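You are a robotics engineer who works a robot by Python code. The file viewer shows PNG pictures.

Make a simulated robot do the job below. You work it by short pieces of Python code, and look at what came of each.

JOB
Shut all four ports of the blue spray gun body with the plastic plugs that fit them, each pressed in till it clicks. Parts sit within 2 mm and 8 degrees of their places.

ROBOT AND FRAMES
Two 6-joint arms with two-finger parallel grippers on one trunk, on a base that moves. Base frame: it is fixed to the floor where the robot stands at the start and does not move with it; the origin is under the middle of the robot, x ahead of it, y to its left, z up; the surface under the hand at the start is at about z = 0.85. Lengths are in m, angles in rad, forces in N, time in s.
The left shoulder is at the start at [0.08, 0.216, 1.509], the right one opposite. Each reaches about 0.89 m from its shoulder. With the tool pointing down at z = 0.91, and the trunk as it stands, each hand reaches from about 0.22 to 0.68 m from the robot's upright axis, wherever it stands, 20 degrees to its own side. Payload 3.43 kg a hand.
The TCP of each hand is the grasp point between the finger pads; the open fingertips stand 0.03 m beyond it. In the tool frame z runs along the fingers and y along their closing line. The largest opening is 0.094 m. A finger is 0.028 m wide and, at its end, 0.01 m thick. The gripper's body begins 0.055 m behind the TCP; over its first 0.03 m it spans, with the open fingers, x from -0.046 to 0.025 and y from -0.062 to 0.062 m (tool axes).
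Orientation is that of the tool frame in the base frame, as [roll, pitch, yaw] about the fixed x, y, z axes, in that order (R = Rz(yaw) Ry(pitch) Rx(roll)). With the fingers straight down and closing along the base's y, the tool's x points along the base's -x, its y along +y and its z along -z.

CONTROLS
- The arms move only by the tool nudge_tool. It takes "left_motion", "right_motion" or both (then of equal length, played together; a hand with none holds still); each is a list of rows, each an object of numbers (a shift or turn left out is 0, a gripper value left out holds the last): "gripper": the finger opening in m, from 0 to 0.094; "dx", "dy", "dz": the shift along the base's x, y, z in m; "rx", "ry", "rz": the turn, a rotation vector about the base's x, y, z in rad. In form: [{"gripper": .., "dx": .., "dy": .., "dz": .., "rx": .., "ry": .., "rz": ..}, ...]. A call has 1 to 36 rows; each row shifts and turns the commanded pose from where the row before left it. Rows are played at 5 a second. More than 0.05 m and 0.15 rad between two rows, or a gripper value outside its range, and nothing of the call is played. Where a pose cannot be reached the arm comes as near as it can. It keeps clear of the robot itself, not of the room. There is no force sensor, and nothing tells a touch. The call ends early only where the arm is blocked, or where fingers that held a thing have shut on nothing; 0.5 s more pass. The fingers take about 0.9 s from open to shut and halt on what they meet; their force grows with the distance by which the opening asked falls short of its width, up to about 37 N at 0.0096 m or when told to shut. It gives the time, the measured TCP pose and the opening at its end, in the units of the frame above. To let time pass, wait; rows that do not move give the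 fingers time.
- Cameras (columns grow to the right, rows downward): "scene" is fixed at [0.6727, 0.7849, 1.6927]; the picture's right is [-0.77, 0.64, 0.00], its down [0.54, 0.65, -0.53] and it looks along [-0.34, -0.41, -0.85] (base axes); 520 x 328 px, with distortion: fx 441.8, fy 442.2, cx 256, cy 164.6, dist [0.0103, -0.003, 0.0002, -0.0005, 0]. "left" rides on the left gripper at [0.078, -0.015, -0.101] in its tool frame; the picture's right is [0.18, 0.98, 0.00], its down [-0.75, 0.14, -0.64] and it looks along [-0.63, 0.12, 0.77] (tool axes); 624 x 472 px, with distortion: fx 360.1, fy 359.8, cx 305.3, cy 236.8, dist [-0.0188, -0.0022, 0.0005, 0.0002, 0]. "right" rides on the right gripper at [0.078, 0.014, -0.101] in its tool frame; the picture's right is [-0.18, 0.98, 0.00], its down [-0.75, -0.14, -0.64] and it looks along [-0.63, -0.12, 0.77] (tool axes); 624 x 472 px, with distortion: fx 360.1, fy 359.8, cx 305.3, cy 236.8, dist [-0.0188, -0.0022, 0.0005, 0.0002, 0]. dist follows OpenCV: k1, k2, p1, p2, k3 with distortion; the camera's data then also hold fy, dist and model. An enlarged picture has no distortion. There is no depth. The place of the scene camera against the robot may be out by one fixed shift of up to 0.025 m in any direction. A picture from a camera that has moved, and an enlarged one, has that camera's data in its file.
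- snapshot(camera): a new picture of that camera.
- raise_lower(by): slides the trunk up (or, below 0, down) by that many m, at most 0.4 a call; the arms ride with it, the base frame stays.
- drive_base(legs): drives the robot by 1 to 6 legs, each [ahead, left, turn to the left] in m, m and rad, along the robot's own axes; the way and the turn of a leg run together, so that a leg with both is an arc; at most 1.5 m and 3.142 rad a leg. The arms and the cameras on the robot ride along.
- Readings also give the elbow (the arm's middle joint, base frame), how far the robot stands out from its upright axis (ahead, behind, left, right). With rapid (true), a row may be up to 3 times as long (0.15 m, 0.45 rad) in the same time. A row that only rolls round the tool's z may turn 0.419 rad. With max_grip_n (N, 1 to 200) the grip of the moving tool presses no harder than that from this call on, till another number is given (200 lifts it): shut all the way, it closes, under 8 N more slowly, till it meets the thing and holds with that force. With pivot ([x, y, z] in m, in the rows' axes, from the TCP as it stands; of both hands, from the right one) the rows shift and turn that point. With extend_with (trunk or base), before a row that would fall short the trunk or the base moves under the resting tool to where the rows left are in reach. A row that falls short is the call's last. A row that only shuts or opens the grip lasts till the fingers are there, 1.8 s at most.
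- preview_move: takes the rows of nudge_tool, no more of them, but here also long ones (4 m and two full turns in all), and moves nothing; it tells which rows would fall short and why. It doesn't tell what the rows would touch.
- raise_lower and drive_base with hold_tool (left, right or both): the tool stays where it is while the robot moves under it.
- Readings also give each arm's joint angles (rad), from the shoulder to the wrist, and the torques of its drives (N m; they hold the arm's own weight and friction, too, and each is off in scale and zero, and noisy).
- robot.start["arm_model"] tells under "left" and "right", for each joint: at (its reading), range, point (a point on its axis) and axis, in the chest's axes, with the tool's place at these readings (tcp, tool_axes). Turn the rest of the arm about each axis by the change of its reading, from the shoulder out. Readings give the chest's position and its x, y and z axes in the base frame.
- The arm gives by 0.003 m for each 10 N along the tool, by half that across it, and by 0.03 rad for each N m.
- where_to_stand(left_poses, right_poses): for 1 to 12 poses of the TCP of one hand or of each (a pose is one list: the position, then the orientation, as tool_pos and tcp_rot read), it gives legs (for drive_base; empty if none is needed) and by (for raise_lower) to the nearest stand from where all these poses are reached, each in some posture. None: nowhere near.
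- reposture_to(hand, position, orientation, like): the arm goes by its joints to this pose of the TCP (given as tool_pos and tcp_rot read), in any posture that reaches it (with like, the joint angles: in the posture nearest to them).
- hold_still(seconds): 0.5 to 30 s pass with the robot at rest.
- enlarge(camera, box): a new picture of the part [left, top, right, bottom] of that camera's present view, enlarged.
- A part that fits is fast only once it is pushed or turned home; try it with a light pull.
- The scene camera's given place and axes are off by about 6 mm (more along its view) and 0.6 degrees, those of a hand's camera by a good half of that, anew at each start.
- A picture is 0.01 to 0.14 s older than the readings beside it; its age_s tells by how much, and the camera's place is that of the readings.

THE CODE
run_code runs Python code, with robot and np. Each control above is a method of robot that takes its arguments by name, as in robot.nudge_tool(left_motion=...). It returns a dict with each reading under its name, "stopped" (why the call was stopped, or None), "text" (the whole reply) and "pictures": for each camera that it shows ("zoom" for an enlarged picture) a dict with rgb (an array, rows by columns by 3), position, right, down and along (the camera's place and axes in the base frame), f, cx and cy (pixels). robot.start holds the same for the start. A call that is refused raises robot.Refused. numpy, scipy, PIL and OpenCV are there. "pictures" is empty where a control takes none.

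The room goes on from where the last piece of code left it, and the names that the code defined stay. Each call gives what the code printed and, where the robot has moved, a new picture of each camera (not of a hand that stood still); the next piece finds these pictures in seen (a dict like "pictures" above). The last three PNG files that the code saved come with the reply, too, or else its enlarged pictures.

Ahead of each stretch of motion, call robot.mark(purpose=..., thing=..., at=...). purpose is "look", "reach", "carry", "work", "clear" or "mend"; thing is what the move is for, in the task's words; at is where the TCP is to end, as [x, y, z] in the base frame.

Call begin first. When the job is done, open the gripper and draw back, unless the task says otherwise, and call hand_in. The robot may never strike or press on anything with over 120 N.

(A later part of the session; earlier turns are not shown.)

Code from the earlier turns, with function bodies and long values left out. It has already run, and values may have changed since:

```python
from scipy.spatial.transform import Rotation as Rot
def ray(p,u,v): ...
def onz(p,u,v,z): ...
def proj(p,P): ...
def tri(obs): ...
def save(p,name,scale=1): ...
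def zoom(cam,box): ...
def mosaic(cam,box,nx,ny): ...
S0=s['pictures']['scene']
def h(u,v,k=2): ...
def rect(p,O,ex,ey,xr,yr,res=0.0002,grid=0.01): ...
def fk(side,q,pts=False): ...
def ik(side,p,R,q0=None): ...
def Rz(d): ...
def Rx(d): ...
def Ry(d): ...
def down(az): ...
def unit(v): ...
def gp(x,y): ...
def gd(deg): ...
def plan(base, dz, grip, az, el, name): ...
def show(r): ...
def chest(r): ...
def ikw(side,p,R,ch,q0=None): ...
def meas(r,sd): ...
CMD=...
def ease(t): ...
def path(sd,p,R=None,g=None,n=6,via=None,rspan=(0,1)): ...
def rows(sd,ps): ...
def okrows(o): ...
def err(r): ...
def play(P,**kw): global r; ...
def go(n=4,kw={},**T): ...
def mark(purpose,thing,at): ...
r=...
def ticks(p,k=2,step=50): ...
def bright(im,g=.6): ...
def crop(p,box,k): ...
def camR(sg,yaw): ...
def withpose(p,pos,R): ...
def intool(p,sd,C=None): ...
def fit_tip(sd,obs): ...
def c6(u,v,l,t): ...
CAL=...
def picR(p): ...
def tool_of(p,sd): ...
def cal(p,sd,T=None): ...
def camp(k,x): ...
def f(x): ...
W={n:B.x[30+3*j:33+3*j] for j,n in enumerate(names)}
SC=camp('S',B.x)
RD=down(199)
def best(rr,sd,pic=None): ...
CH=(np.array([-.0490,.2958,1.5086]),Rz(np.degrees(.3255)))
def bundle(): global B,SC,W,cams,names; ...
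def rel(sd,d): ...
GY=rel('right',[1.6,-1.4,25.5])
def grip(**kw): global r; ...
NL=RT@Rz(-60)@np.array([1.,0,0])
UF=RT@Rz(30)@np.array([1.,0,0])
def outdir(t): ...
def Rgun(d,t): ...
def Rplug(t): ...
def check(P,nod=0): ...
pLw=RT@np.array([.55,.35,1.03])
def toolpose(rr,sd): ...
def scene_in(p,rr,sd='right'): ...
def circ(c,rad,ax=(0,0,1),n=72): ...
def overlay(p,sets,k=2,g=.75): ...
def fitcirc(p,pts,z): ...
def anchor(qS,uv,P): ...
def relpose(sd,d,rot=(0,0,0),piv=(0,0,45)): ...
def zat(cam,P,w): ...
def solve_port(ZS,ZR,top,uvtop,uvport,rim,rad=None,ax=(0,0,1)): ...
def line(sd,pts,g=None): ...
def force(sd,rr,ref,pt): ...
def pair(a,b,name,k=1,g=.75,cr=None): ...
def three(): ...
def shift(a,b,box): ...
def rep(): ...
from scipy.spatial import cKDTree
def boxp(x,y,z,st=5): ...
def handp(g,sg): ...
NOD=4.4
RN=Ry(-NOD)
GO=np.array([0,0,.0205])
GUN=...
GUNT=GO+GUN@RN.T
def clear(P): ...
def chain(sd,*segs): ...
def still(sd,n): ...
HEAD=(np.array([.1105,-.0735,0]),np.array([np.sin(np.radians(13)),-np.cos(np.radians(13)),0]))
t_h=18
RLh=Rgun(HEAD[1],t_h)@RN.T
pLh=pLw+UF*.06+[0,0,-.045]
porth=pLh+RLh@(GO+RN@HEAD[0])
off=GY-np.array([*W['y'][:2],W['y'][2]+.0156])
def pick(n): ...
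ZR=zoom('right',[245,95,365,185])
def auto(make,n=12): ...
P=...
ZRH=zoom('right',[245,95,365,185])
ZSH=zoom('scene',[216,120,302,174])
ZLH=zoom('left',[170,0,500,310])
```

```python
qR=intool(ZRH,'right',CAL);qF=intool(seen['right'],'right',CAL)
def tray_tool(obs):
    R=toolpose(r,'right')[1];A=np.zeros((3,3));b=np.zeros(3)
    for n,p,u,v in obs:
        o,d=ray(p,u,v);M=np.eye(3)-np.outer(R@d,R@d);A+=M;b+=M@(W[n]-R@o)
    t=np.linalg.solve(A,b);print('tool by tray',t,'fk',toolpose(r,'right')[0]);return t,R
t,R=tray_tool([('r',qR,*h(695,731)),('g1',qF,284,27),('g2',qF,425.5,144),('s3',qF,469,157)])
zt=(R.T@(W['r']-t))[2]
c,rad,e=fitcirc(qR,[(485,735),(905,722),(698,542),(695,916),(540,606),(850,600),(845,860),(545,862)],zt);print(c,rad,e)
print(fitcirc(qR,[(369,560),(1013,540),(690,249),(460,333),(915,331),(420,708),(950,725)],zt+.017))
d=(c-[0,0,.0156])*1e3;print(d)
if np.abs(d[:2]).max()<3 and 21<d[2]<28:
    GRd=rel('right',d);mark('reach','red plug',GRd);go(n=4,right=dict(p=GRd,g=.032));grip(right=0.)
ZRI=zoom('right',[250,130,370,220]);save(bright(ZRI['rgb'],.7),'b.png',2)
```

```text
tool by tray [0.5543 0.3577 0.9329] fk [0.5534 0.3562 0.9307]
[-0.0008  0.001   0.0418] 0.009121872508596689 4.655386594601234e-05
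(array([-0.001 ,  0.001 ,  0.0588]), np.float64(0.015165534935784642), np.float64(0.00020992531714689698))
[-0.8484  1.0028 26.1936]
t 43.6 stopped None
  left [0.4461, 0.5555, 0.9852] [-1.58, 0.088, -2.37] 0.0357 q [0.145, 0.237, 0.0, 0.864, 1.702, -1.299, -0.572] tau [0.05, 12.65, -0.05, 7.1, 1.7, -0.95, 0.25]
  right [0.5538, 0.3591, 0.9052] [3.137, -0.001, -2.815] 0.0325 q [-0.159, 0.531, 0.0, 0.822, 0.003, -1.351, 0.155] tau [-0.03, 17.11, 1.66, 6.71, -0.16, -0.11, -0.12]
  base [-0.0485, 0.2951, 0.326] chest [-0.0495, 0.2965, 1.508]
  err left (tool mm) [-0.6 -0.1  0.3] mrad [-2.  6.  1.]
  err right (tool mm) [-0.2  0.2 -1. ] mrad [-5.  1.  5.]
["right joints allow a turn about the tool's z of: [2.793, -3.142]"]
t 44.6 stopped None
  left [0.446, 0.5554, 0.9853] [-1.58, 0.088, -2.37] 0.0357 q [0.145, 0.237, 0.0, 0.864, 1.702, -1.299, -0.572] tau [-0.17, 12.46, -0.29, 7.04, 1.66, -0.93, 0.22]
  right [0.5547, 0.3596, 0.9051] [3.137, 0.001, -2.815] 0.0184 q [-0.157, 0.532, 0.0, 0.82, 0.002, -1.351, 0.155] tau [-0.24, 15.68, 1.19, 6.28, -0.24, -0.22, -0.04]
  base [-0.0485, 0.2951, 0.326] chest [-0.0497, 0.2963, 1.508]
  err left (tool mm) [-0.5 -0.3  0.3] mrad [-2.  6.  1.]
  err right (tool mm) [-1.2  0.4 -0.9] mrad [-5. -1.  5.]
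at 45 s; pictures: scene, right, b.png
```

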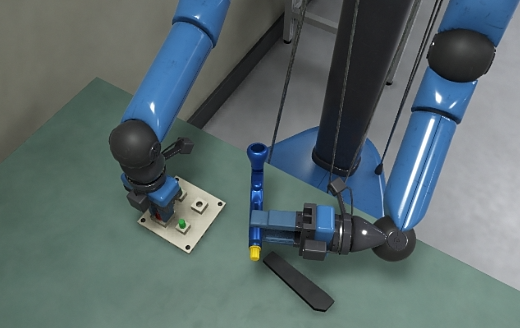

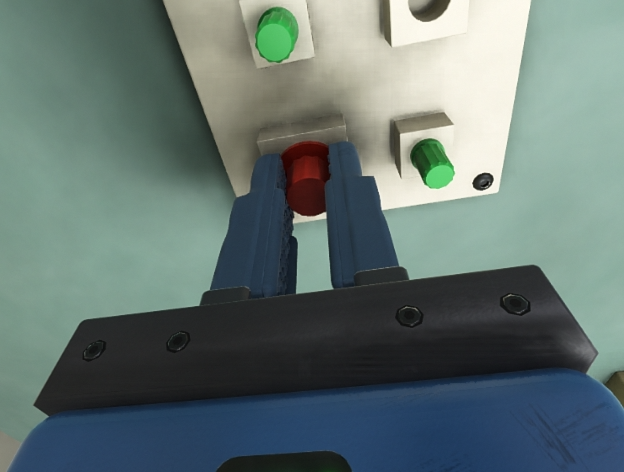

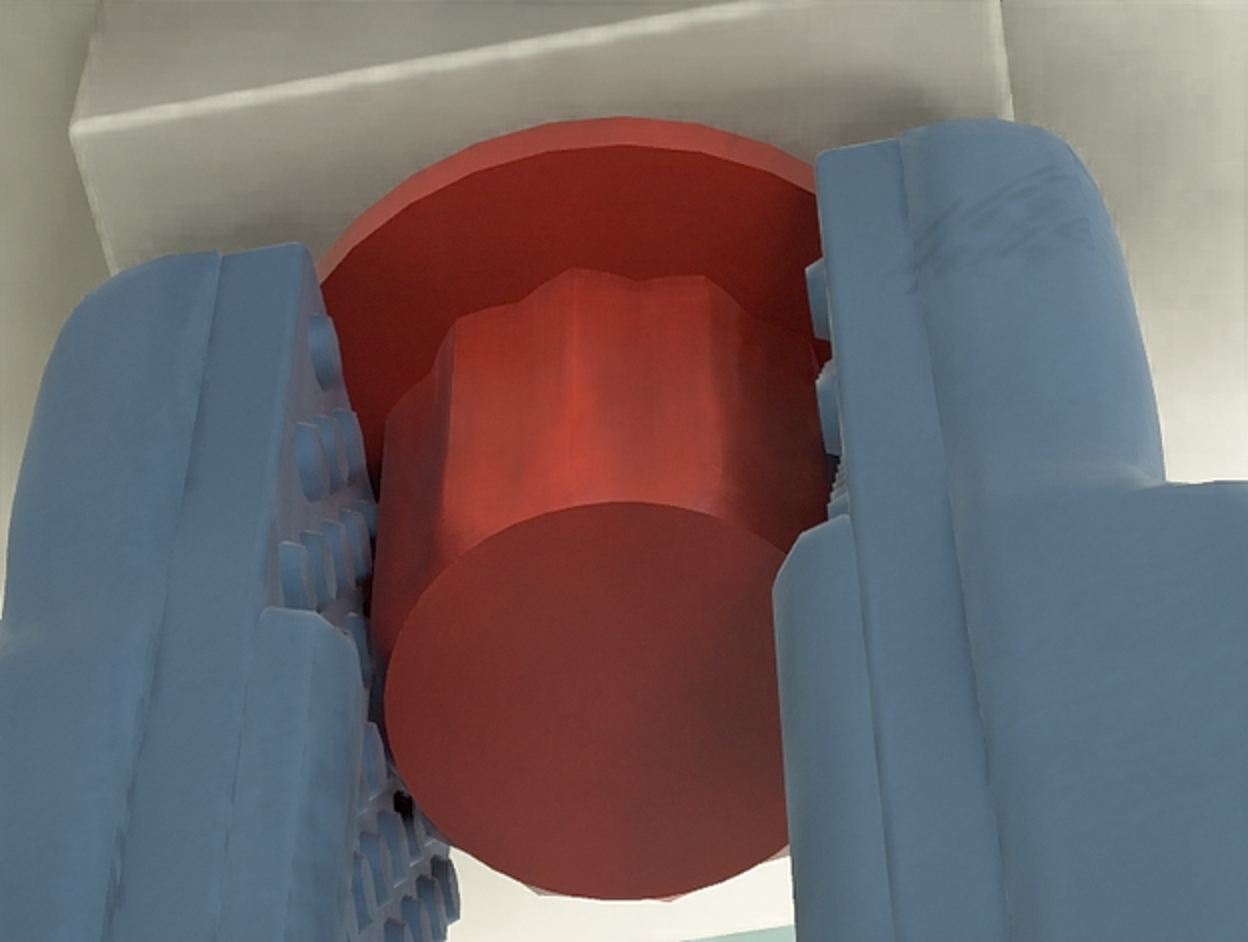

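```python
def near_on_ray(p,uv,P):
    o,d=ray(withpose(p,*SC),*h(*uv));return o+d*((P-o)@d)
ph=near_on_ray(ZSH,(502,342),porth);print(ph,ph-porth)
def carry_to(port,t,gap=.070):
    goal=port+outdir(t)*gap
    P=auto(lambda n:{'right':chain('right',lambda:line('right',[[0,0,-3],[0,0,-10],[0,0,-21]]),lambda:path('right',goal,Rplug(t),n=n,via=[rel('right',[0,0,-150]),goal+NL*.07+outdir(t)*.03,goal+outdir(t)*.015])[1:])},n=10)
    ok=check(P);clear(P);return P,ok,goal
P,ok,goal=carry_to(ph,t_h)
if ok: mark('carry','red plug to the head port',goal);play(P)
rJ=r
ZS=zoom('scene',[216,112,302,166]);ZR=zoom('right',[230,100,390,220])
save(bright(ZS['rgb'],.8),'a.png',2);save(bright(ZR['rgb'],.7),'b.png',2)
```

```text
[0.3851 0.4518 1.0482] [ 0.0017 -0.001  -0.0002]
n 14
right min [-0.53  0.12  0.    0.87 -0.01 -2.01  0.  ] max [-0.16  0.52  0.    2.08  0.01 -1.39  0.15] end [-0.53  0.12  0.    2.08 -0.   -1.88  0.  ] e 0.0016002539718424082
dist [93. 92. 92. 95. 97. 86. 85. 80. 56. 44. 43. 43. 40. 37. 34. 33.] 
low [0.921 0.921 0.921 0.921 0.921 0.921 0.921 0.921 0.921 0.921 0.921 0.921 0.921 0.921 0.921 0.921]
at 45 s; pictures: a.png, b.png
```

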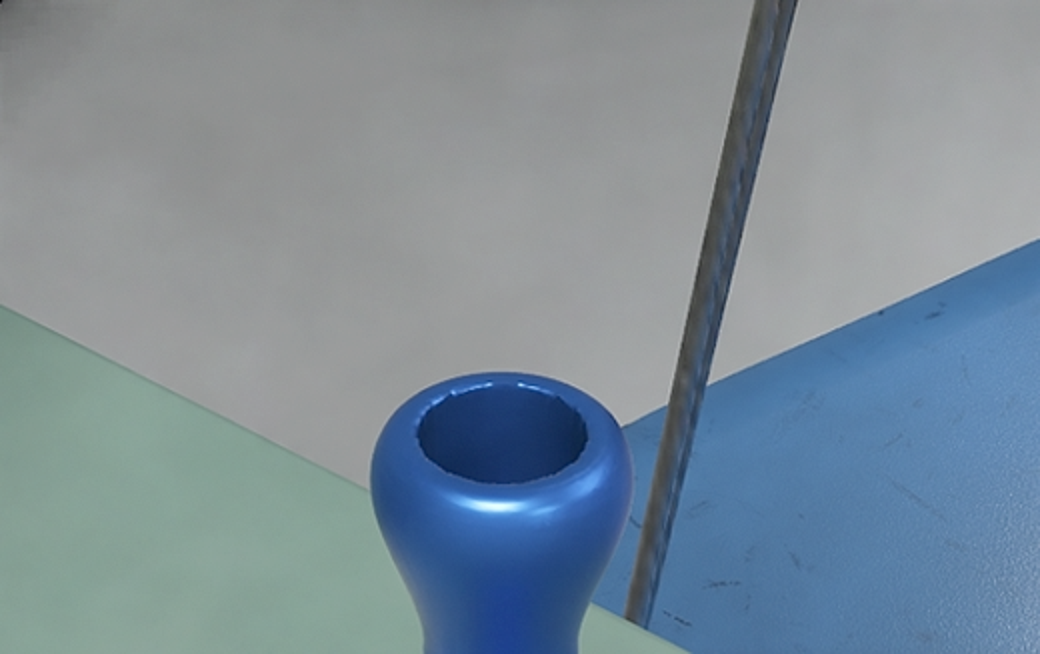

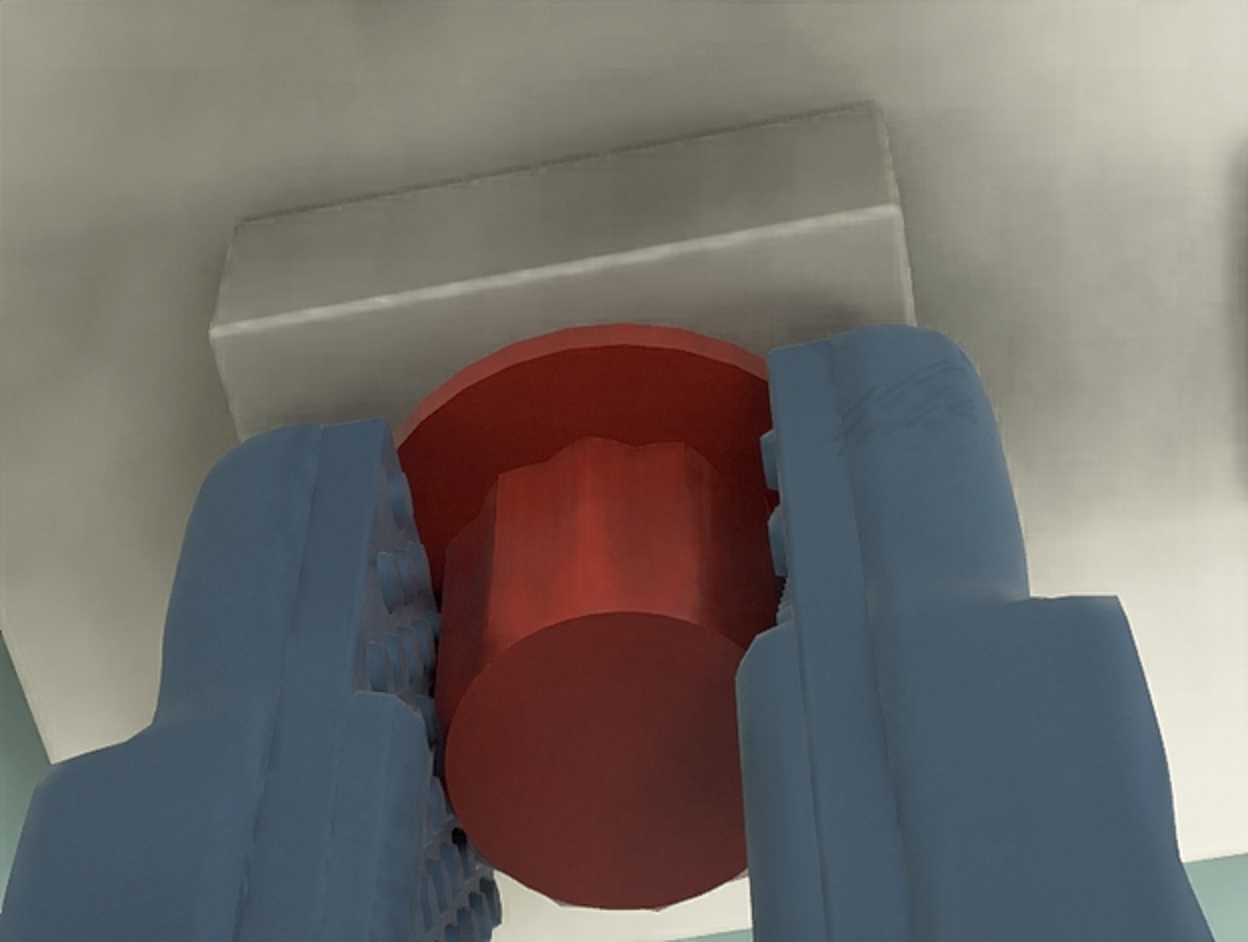

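```python
def carry_to(port,t,gap=.070):
    goal=port+outdir(t)*gap
    P=auto(lambda n:{'right':chain('right',lambda:line('right',[[0,0,-3],[0,0,-10],[0,0,-21]]),lambda:path('right',goal,Rplug(t),n=n,rspan=(.05,.7),via=[rel('right',[0,0,-130]),goal+NL*.08+outdir(t)*.015,goal+NL*.01+outdir(t)*.006])[1:])},n=10)
    ok=check(P);clear(P);return P,ok,goal
P,ok,goal=carry_to(ph,t_h)
if ok: mark('carry','red plug to the head port',goal);play(P)
rJ=r
ZS=zoom('scene',[216,112,302,166]);ZR=zoom('right',[230,100,390,220])
save(bright(ZS['rgb'],.8),'a.png',2);save(bright(ZR['rgb'],.7),'b.png',2)
```

```text
n 13
right min [-0.53  0.12  0.    0.87 -0.   -1.9  -0.06] max [-0.16  0.52  0.    2.09  0.03 -1.39  0.15] end [-0.53  0.12  0.    2.08 -0.   -1.88  0.  ] e 1.753930689246547e-08
dist [93. 92. 92. 96. 95. 82. 79. 72. 47. 34. 36. 36. 35. 34. 33.] 
low [0.921 0.921 0.921 0.921 0.921 0.921 0.921 0.921 0.921 0.921 0.921 0.921 0.921 0.921 0.921]
t 48.1 stopped None
  left [0.446, 0.5555, 0.9852] [-1.58, 0.088, -2.37] 0.0357 q [0.145, 0.237, 0.0, 0.864, 1.702, -1.299, -0.572] tau [0.03, 12.64, -0.14, 7.51, 1.64, -0.97, 0.24]
  right [0.3694, 0.4363, 1.1162] [3.138, 0.316, -2.294] 0.0184 q [-0.534, 0.115, 0.0, 2.089, 0.0, -1.887, 0.01] tau [0.75, 10.23, 2.01, 6.01, -0.18, 0.37, -0.18]
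  base [-0.0485, 0.2951, 0.326] chest [-0.0496, 0.2964, 1.508]
  err left (tool mm) [-0.6 -0.2  0.2] mrad [-2.  6.  1.]
  err right (tool mm) [-0.1  1.7 -1.5] mrad [-1. -2.  7.]
["right joints allow a turn about the tool's z of: [2.967, -2.967]"]
at 48 s; pictures: scene, right, a.png, b.png
```

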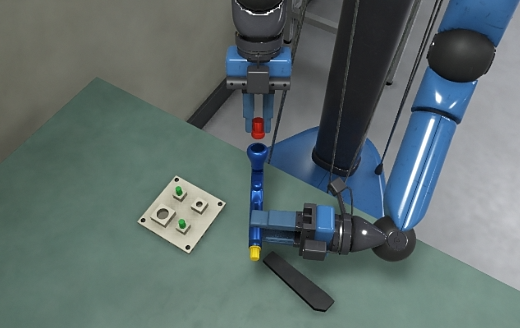

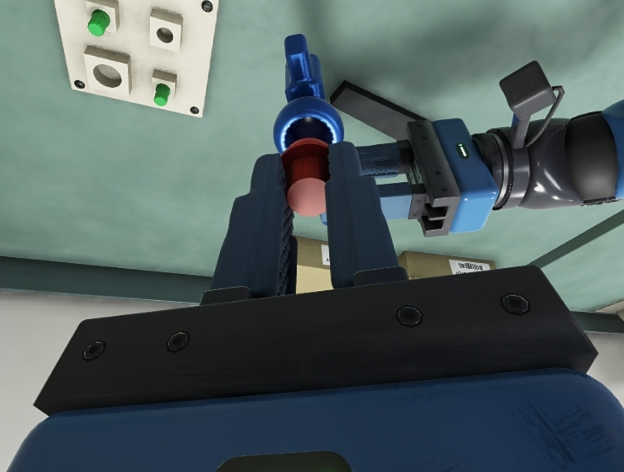

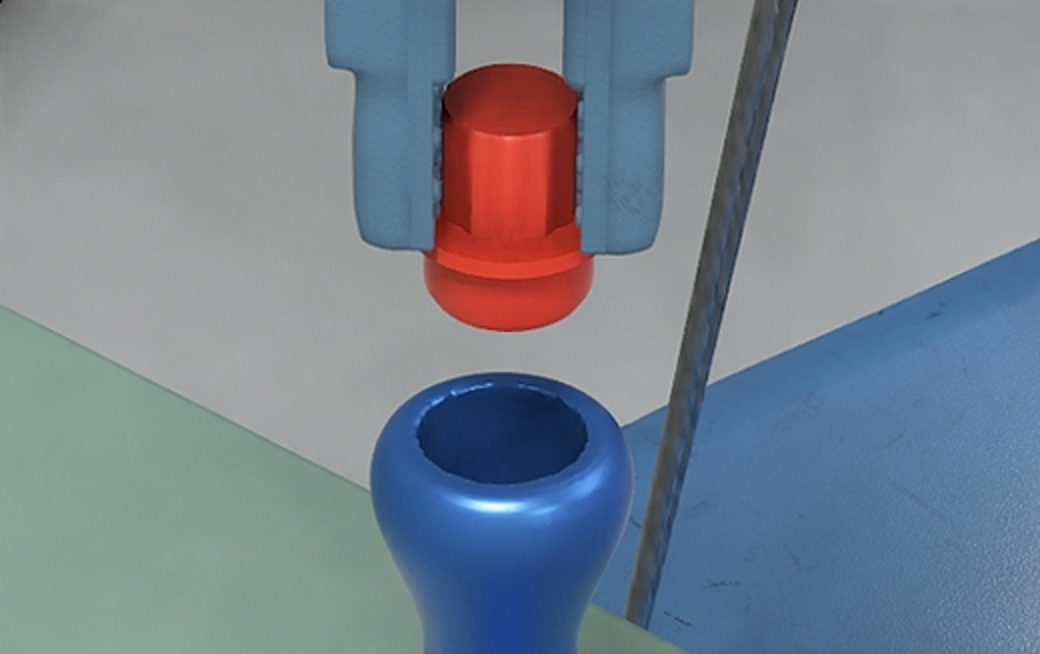

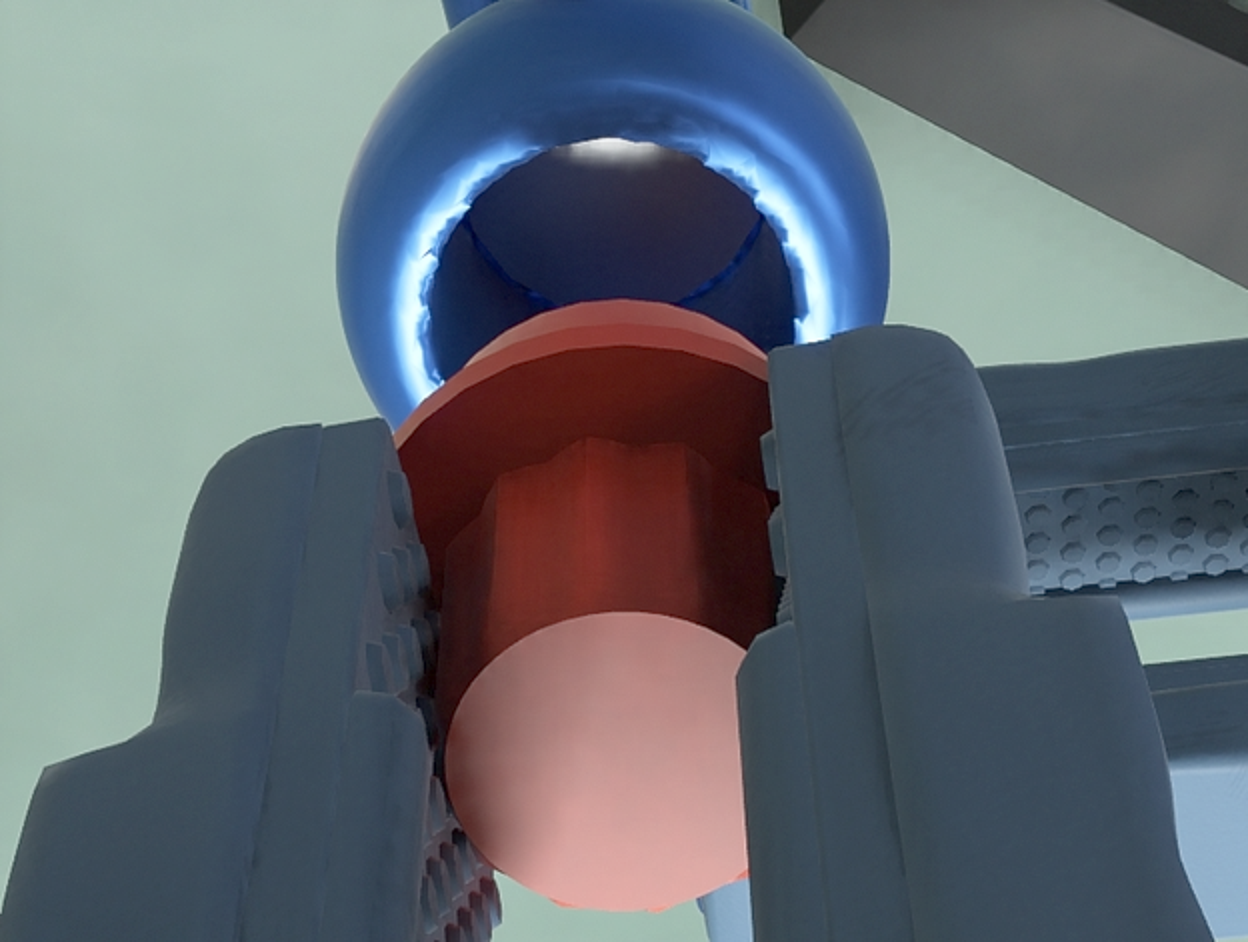

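```python
def plug_top(ZS,ZR,rim,uvS):
    qR=intool(ZR,'right',CAL);c,rad,e=fitcirc(qR,rim,.0156)
    X,e2=tri([(qR,*proj(qR,c)[0]),(scene_in(ZS,r),*h(*uvS))]);c,rad,e=fitcirc(qR,rim,X[2]);print('top',c*1e3,'rad',rad*1e3,e*1e3,e2);return c
top=plug_top(ZS,ZR,[(446,765),(627,612),(620,909),(500,656),(500,871),(740,646),(735,877)],(511,99))
Xp,qS,qR=solve_port(ZS,ZR,top,(511,99),(502,434),[(428,318),(438,372),(442,250),(480,193),(545,151),(615,138),(690,157),(755,205),(788,265),(796,320)])
M=[circ(top,.009),circ(top+[0,0,.019],.015),circ(top+[0,0,.0275],.0115),circ(Xp,.0118),circ(Xp+[0,0,.008],.0183),circ(Xp+[0,0,.0385],.011),circ(Xp+[0,0,.03],.0118)]
save(overlay(qS,M),'a.png');save(overlay(qR,M),'b.png')
q2=withpose(ZSH,qS['position'],picR(qS));save(overlay(q2,M),'c.png')
```

```text
top [ 0.3586  0.0744 14.0869] rad 8.943590084820684 0.09368154010387479 [0.00013965954607737924, 0.00013965954607737991]
scene shift [-0.      0.0003  0.    ]
port [-1.45 -0.49 69.55 12.09] rel top [-1.81 -0.57 55.46] res 0.11
at 48 s; pictures: a.png, b.png, c.png
```

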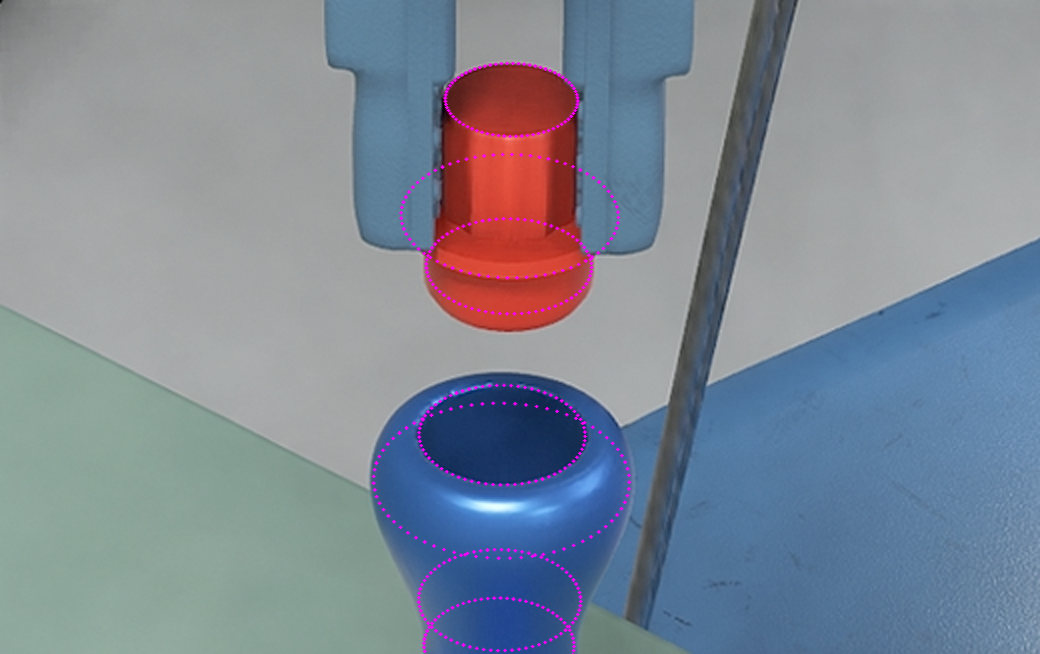

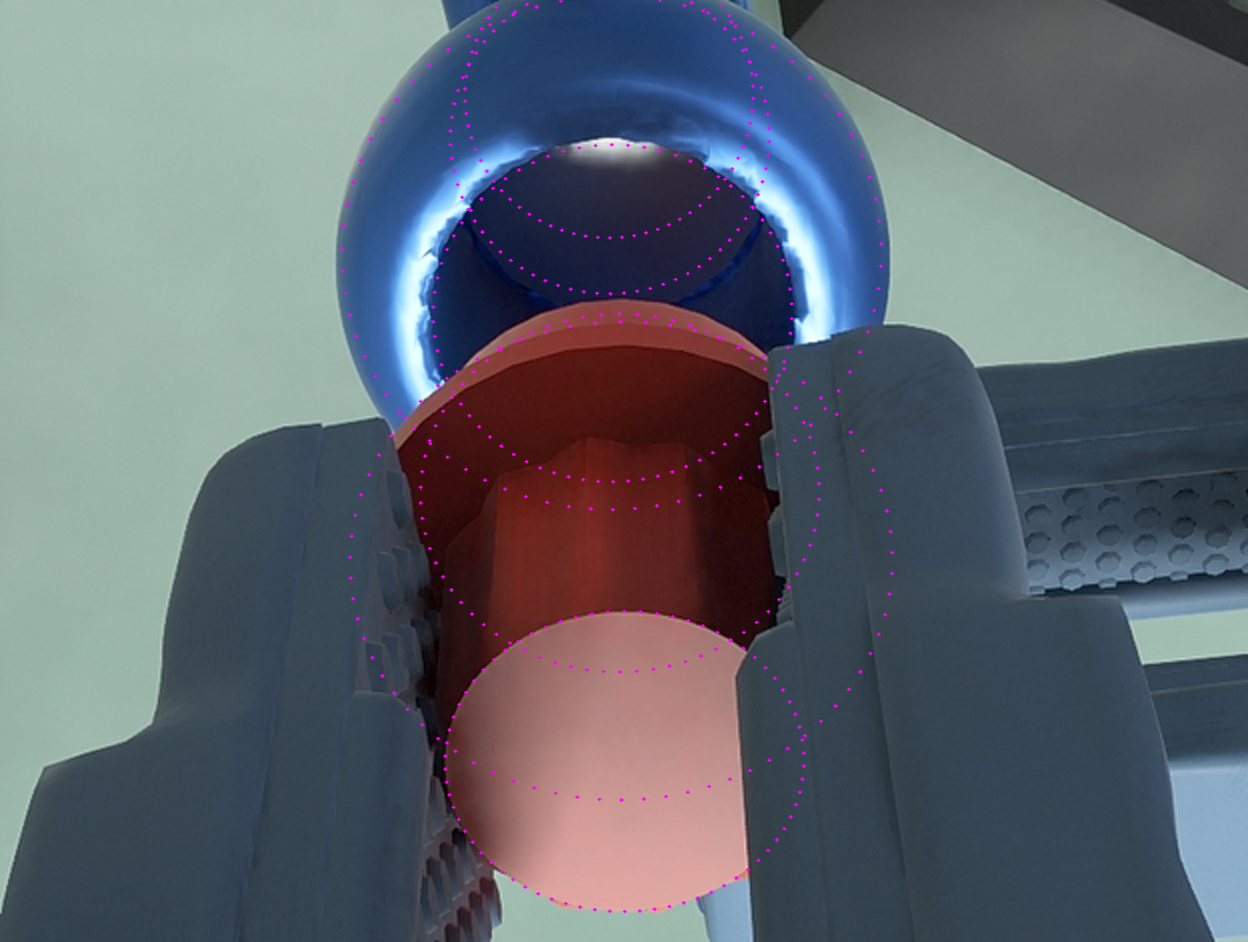

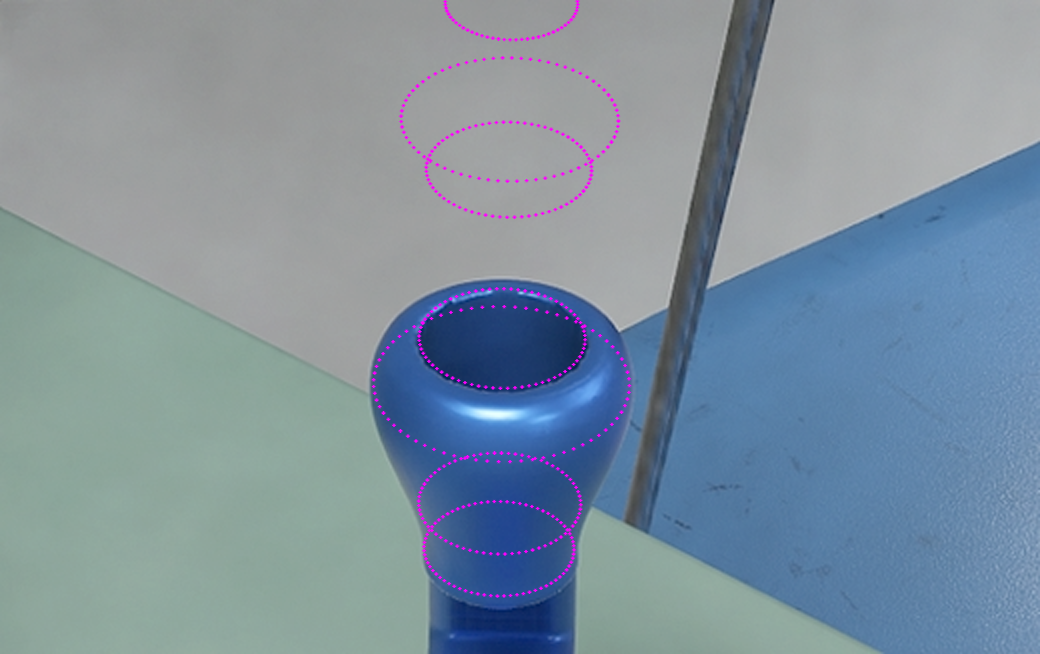

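```python
ptH=(GO+RN@HEAD[0])*1e3
mark('work','press the red plug into the head port',rel('right',[-1.7,-.6,43]))
play({'right':line('right',[[-.6,-.2,2],[-1.3,-.5,7],[-1.7,-.6,13]]+[[-1.7,-.6,z_] for z_ in (18,22,24.5,26.5,28.5,30)])});force('left',r,rJ,ptH)
def three(): return zoom('scene',[216,122,302,176]),zoom('right',[245,100,375,198]),zoom('left',[200,0,490,220])
SEQ=[three()]
def press(F,pt,kR=.4,kL=.3,kr=.035,n=4,lead=0.,ky=0.0008):
    # right goes along its axis; left bears against it by what it will give
    ax=CMD['right'][1][:,2];pl,Rl,_=CMD['left'];tq=np.cross(Rl@np.array(pt)*1e-3,-ax);tq=NL*(tq@NL)
    wv=tq*kr+np.cross(NL,-ax)*ky
    nl=int(np.ceil(abs(lead)/2.5));fr=[ease(i/n)*.5+.5*i/n for i in range(1,n+1)]
    Pr=line('right',[[0,0,lead*(i+1)/nl] for i in range(nl)]+[[0,0,lead+F*kR*f_] for f_ in fr])
    Pl=still('left',nl)+[(pl-ax*F*f_*kL*1e-3,Rot.from_rotvec(wv*F*f_).as_matrix()@Rl,None) for f_ in fr]
    return play({'right':Pr,'left':Pl})
if abs(r['left_joint torques'][6]-rJ['left_joint torques'][6])<.2:
    press(8,ptH,lead=6.5);force('left',r,rJ,ptH);SEQ.append(three())
pair(SEQ[0][0],SEQ[-1][0],'a.png',3,cr=(160,0,360,327));pair(SEQ[0][1],SEQ[-1][1],'b.png');pair(SEQ[0][2],SEQ[-1][2],'c.png')
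```

```text
t 50.4 stopped None
  left [0.446, 0.5571, 0.9843] [-1.588, 0.101, -2.365] 0.0357 q [0.148, 0.237, 0.0, 0.864, 1.695, -1.293, -0.586] tau [-1.46, 12.15, -0.22, 8.7, 2.71, -2.74, 0.65]
  right [0.3773, 0.4429, 1.0896] [-3.141, 0.316, -2.295] 0.0184 q [-0.531, 0.108, 0.0, 2.007, -0.003, -1.799, 0.007] tau [-0.87, 9.47, 0.9, 5.08, 0.06, 1.0, -0.17]
  base [-0.0485, 0.2951, 0.326] chest [-0.0496, 0.2965, 1.508]
  err left (tool mm) [-1.6  0.8 -0.9] mrad [-10.   1.  14.]
  err right (tool mm) [ 0.2  0.7 -3. ] mrad [ 3. -2.  8.]
["right joints allow a turn about the tool's z of: [2.967, -2.967]"]
force on left in right tool axes [-2.4 -0.9  7.8]
at 50 s; pictures: scene, right, a.png, b.png, c.png
```

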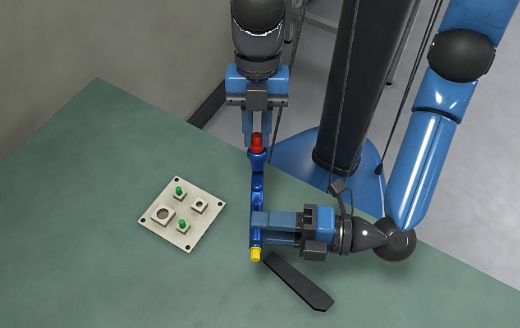

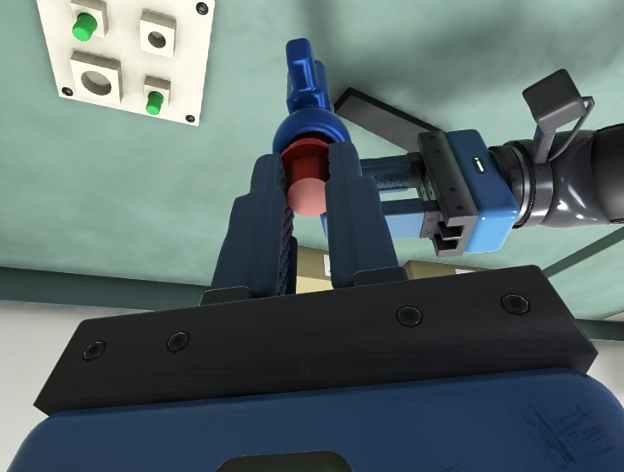

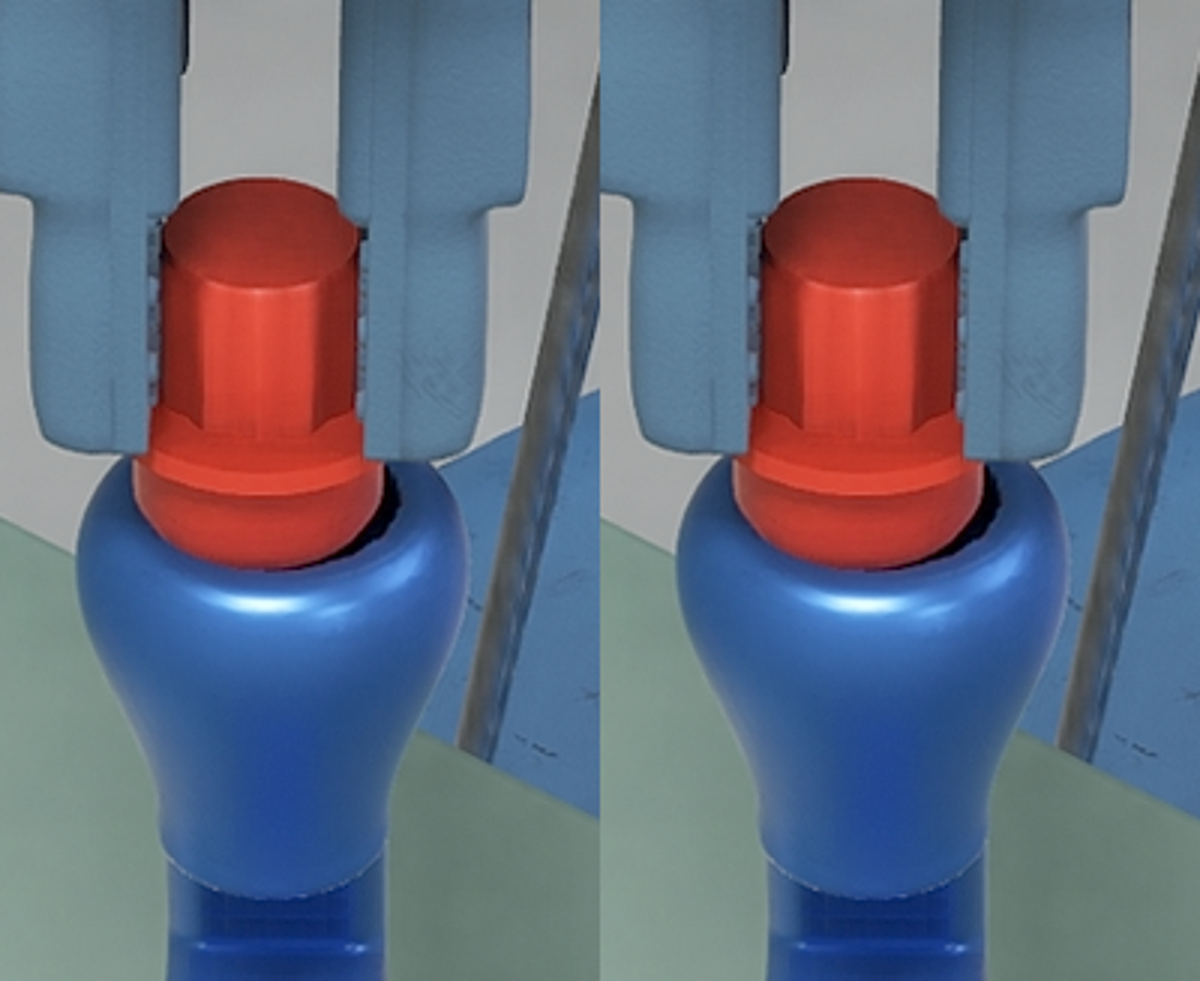

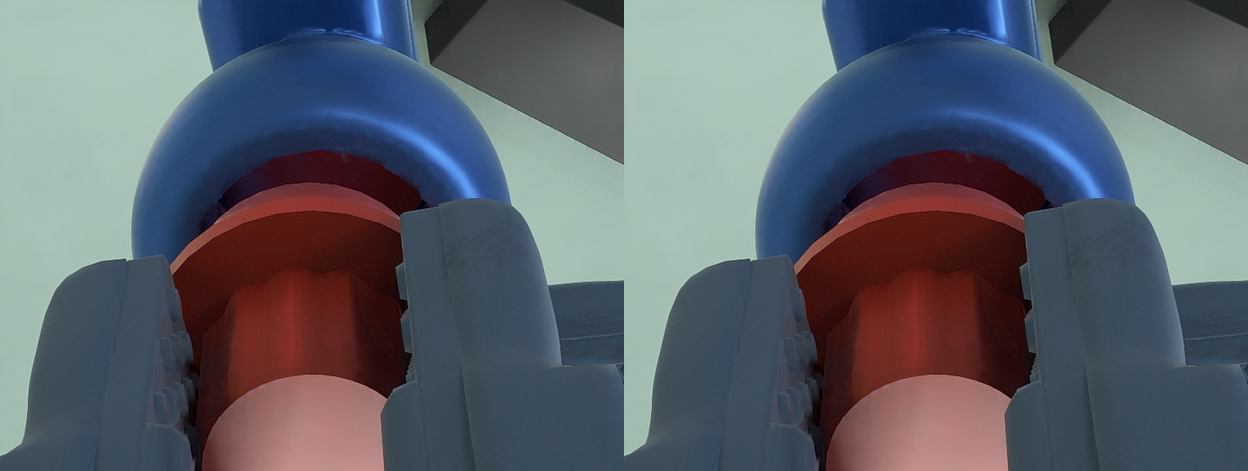

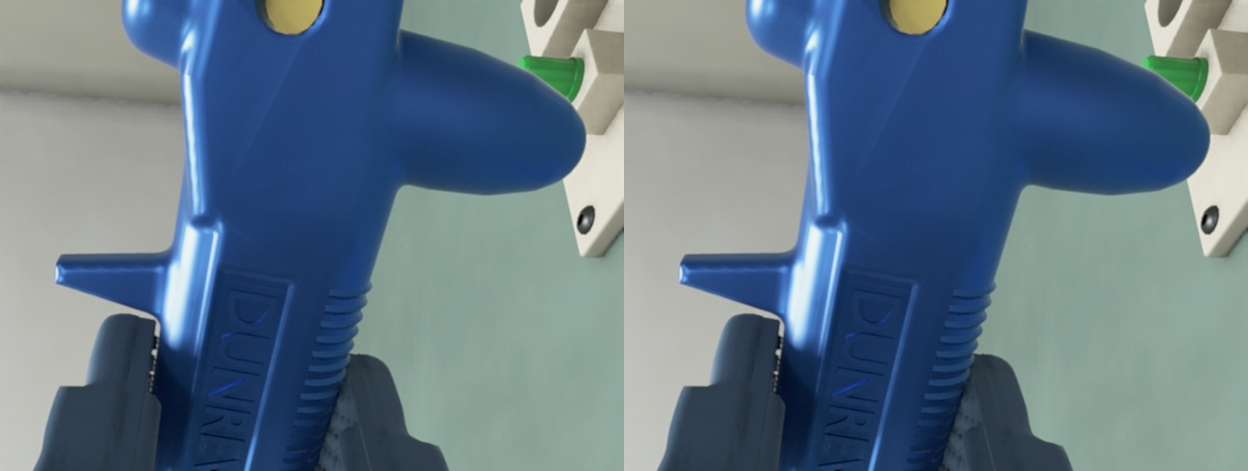

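```python
mark('mend','centre the red plug over the head port',rel('right',[0,.7,-7.5]))
play({'right':line('right',[[0,0,-2],[0,.2,-5],[0,.7,-7],[0,.7,-7.5]])});force('left',r,rJ,ptH)
ZS,ZR,_=three();save(bright(ZS['rgb'],.8),'a.png',2);save(bright(ZR['rgb'],.7),'b.png',2)
```

```text
t 51.3 stopped None
  left [0.4458, 0.5565, 0.9861] [-1.58, 0.085, -2.37] 0.0357 q [0.147, 0.236, 0.0, 0.864, 1.703, -1.3, -0.574] tau [0.51, 13.04, 0.0, 6.69, 1.64, -1.0, 0.18]
  right [0.3759, 0.4419, 1.0945] [3.139, 0.316, -2.292] 0.0184 q [-0.531, 0.11, 0.0, 2.021, 0.0, -1.813, 0.007] tau [0.57, 10.55, 1.17, 7.32, -0.29, 0.1, -0.17]
  base [-0.0485, 0.2951, 0.326] chest [-0.0497, 0.2964, 1.508]
  err left (tool mm) [-1.2 -1.  -0.6] mrad [-2.  7. -2.]
  err right (tool mm) [ 0.2  0.4 -0.7] mrad [-1. -2.  5.]
["right joints allow a turn about the tool's z of: [2.967, -2.967]"]
force on left in right tool axes [ 0.4 -1.4 -0.7]
at 51 s; pictures: scene, right, a.png, b.png
```

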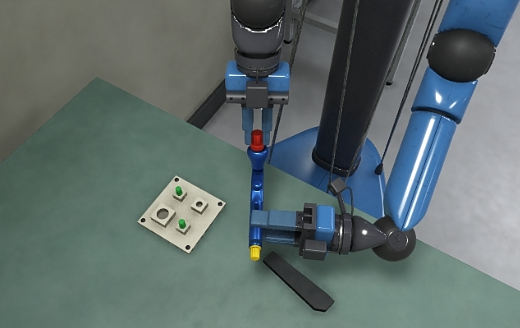

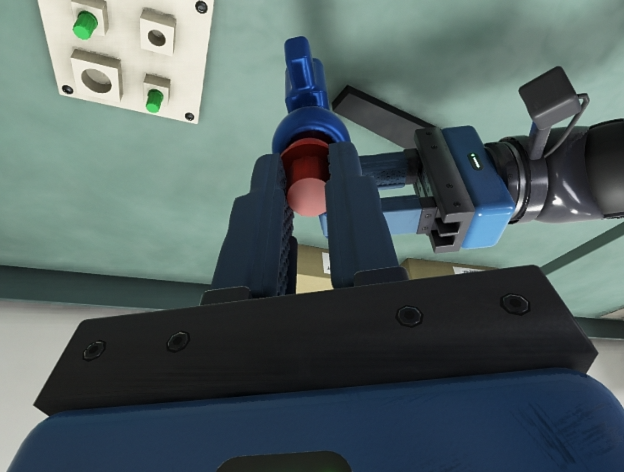

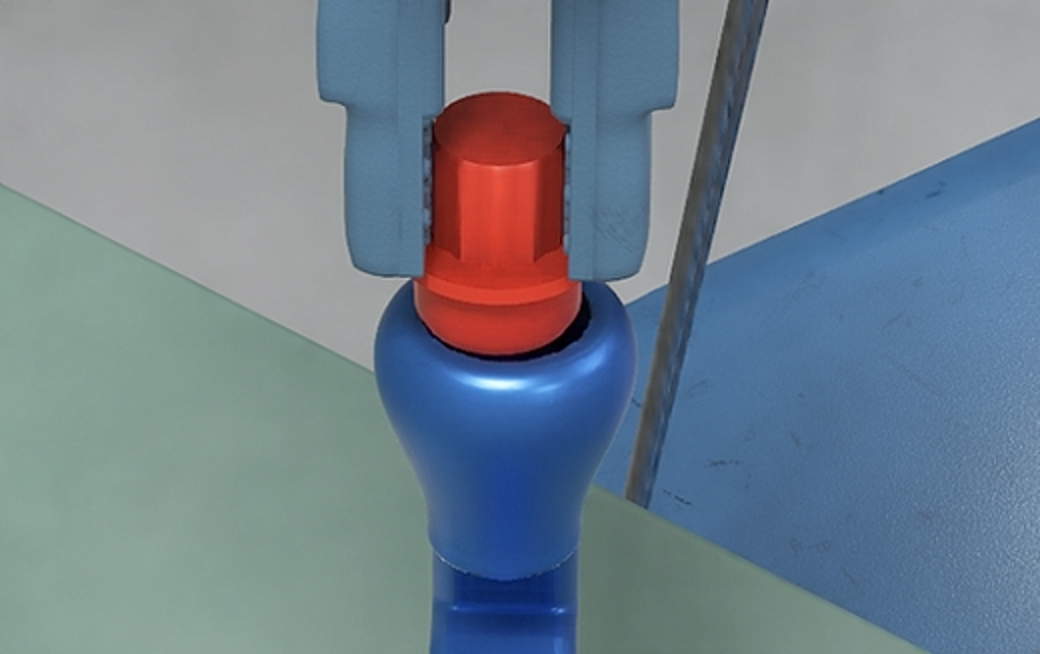

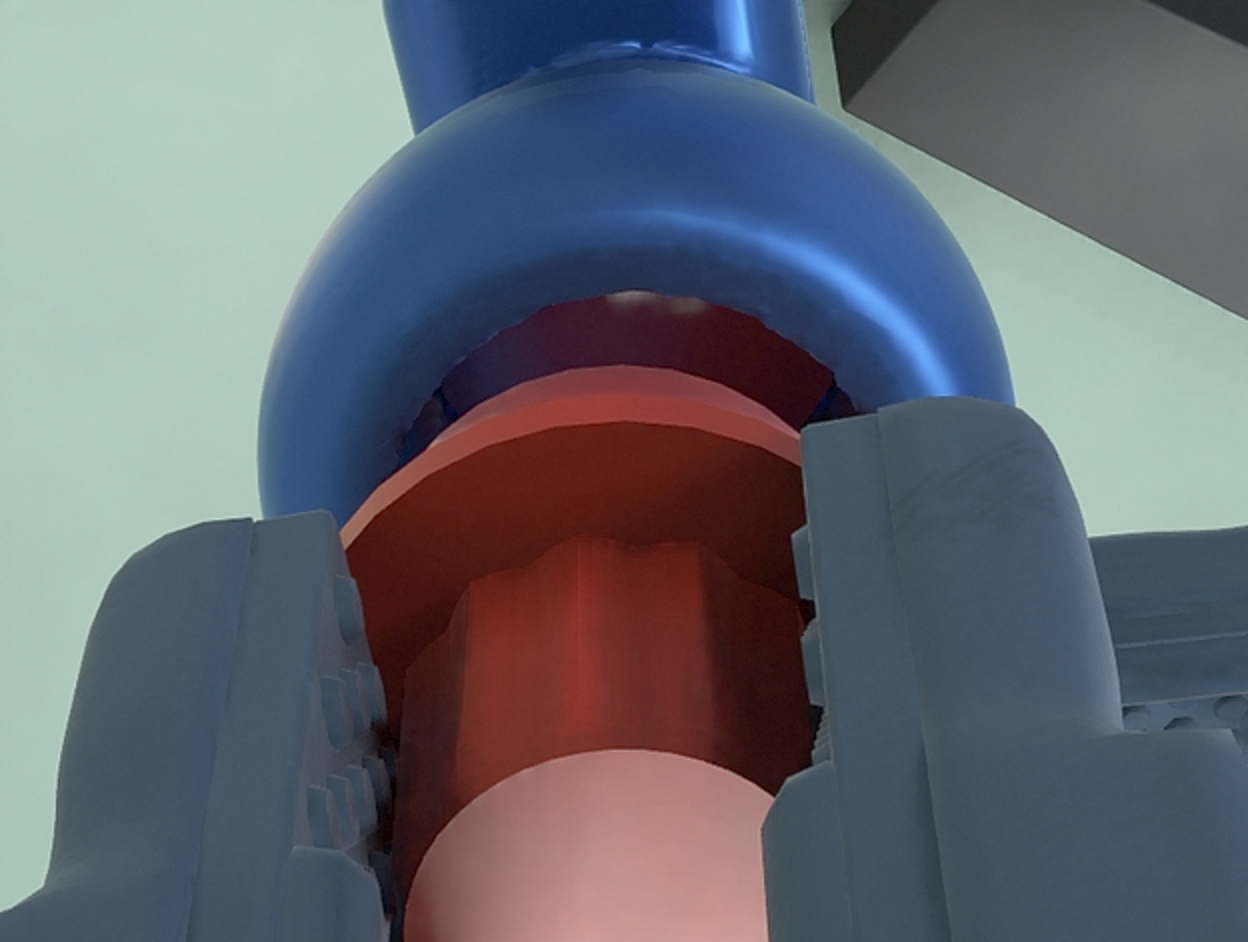

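```python
Xp,qS,qR=solve_port(ZS,ZR,top,(500,128),(506,310),[(405,435),(442,385),(490,337),(560,303),(635,290),(710,300),(775,330),(835,376),(860,410)],12.09)
M=[circ(top,.00894),circ(top+[0,0,.0295],.0116),circ(top+[0,0,.0315],.0105),circ(Xp,.0121),circ(Xp+[0,0,.008],.0186)]
save(overlay(qS,M,k=4)[100:900,650:1350],'a.png');save(overlay(qR,M),'b.png')
```

```text
scene shift [ 0.0002  0.0002 -0.0002]
port [ 1.68  1.32 46.4  12.09] rel top [ 1.32  1.25 32.31] res 0.18
at 51 s; pictures: a.png, b.png
```

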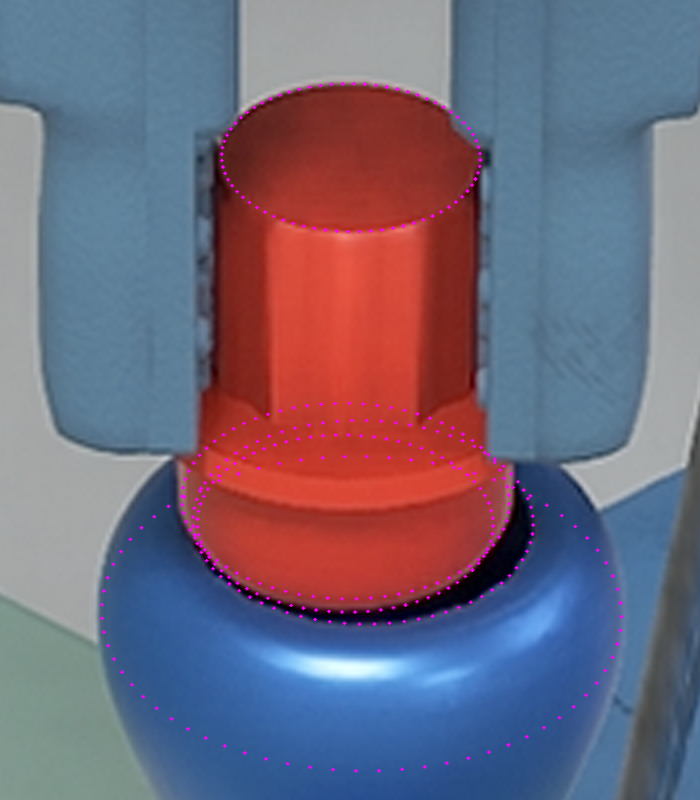

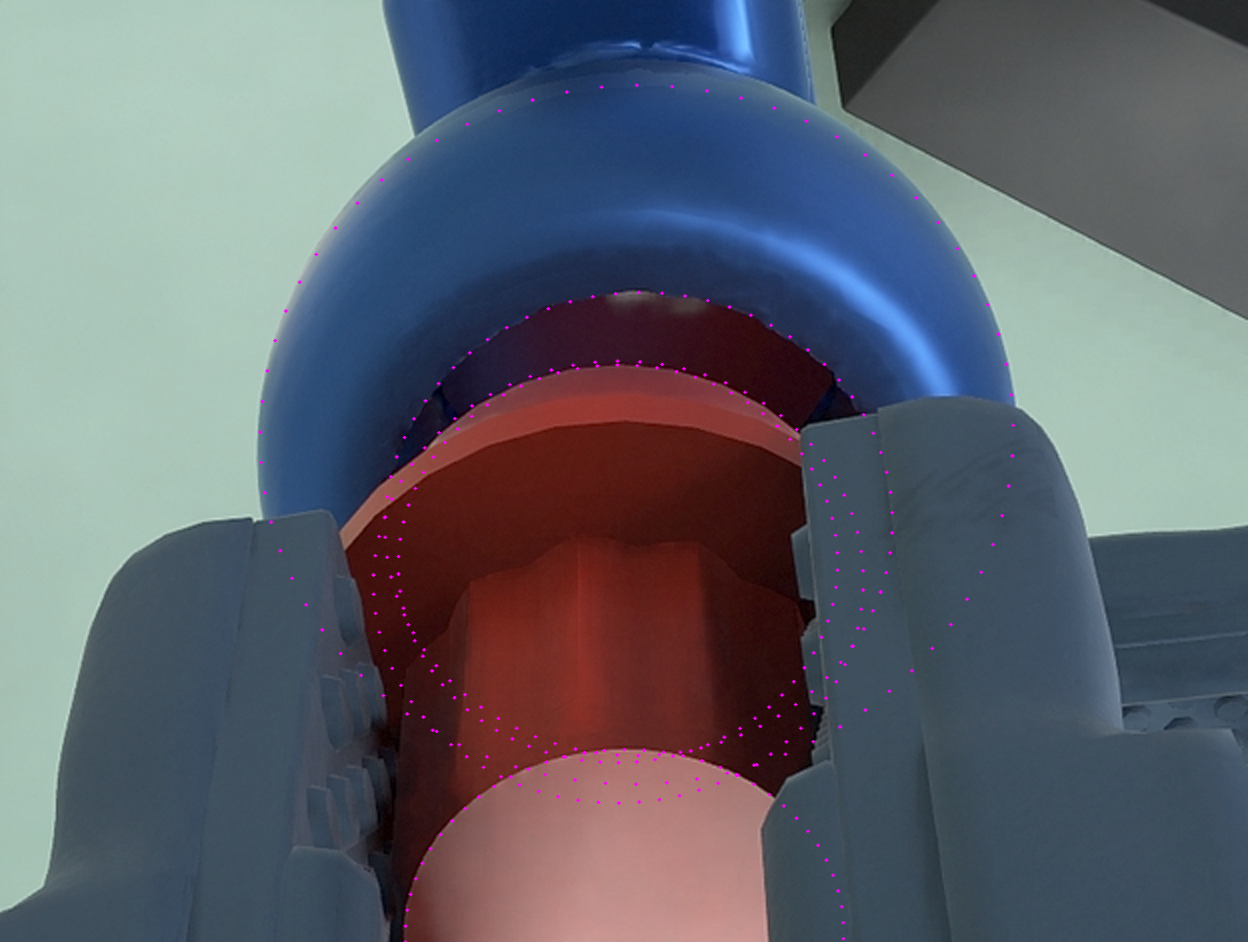

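```python
play({'right':line('right',[[.7,.6,0],[1.3,1.25,0]])})
Z0=(ZS,ZR);ZS,ZR,_=three()
sp=shift(Z0[0],ZS,(215,45,285,130));sg=shift(Z0[0],ZS,(190,185,310,300));sr=shift(Z0[1],ZR,(150,45,470,175));print(sp,sg,sr)
rim=np.array([(405,435),(442,385),(490,337),(560,303),(635,290),(710,300),(775,330),(835,376),(860,410)])+2*sr[:2]
Xp,qS,qR=solve_port(ZS,ZR,top,np.array((500,128))+2*sp[:2],np.array((506,310))+2*sg[:2],rim,12.09)
M=[circ(top,.00894),circ(top+[0,0,.0295],.0116),circ(Xp,.0121),circ(Xp+[0,0,.008],.0186)]
save(overlay(qS,M,k=4)[100:900,650:1350],'a.png');save(overlay(qR,M)[:600],'b.png')
```

```text
t 52.1 stopped None
  left [0.4459, 0.5567, 0.986] [-1.58, 0.087, -2.37] 0.0357 q [0.147, 0.237, 0.0, 0.864, 1.702, -1.3, -0.574] tau [0.08, 12.3, -0.08, 7.1, 1.67, -0.88, 0.19]
  right [0.3759, 0.4436, 1.0954] [3.139, 0.316, -2.292] 0.0184 q [-0.536, 0.11, 0.0, 2.023, -0.002, -1.815, 0.012] tau [0.17, 10.2, 0.99, 7.0, -0.3, 0.32, -0.11]
  base [-0.0485, 0.2951, 0.326] chest [-0.0497, 0.2963, 1.508]
  err left (tool mm) [-1.4 -0.9 -0.7] mrad [-2.  7.  0.]
  err right (tool mm) [-2.6  0.3 -1.2] mrad [-1. -2.  5.]
["right joints allow a turn about the tool's z of: [2.967, -2.967]"]
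[ 6.48 -2.23  0.97] [0.4  0.87 1.  ] [-16.14   0.02   0.98]
scene shift [ 0.0001  0.0001 -0.0002]
port [ 1.54 -0.28 47.41 12.09] rel top [ 1.18 -0.35 33.32] res 0.21
at 52 s; pictures: scene, a.png, b.png
```

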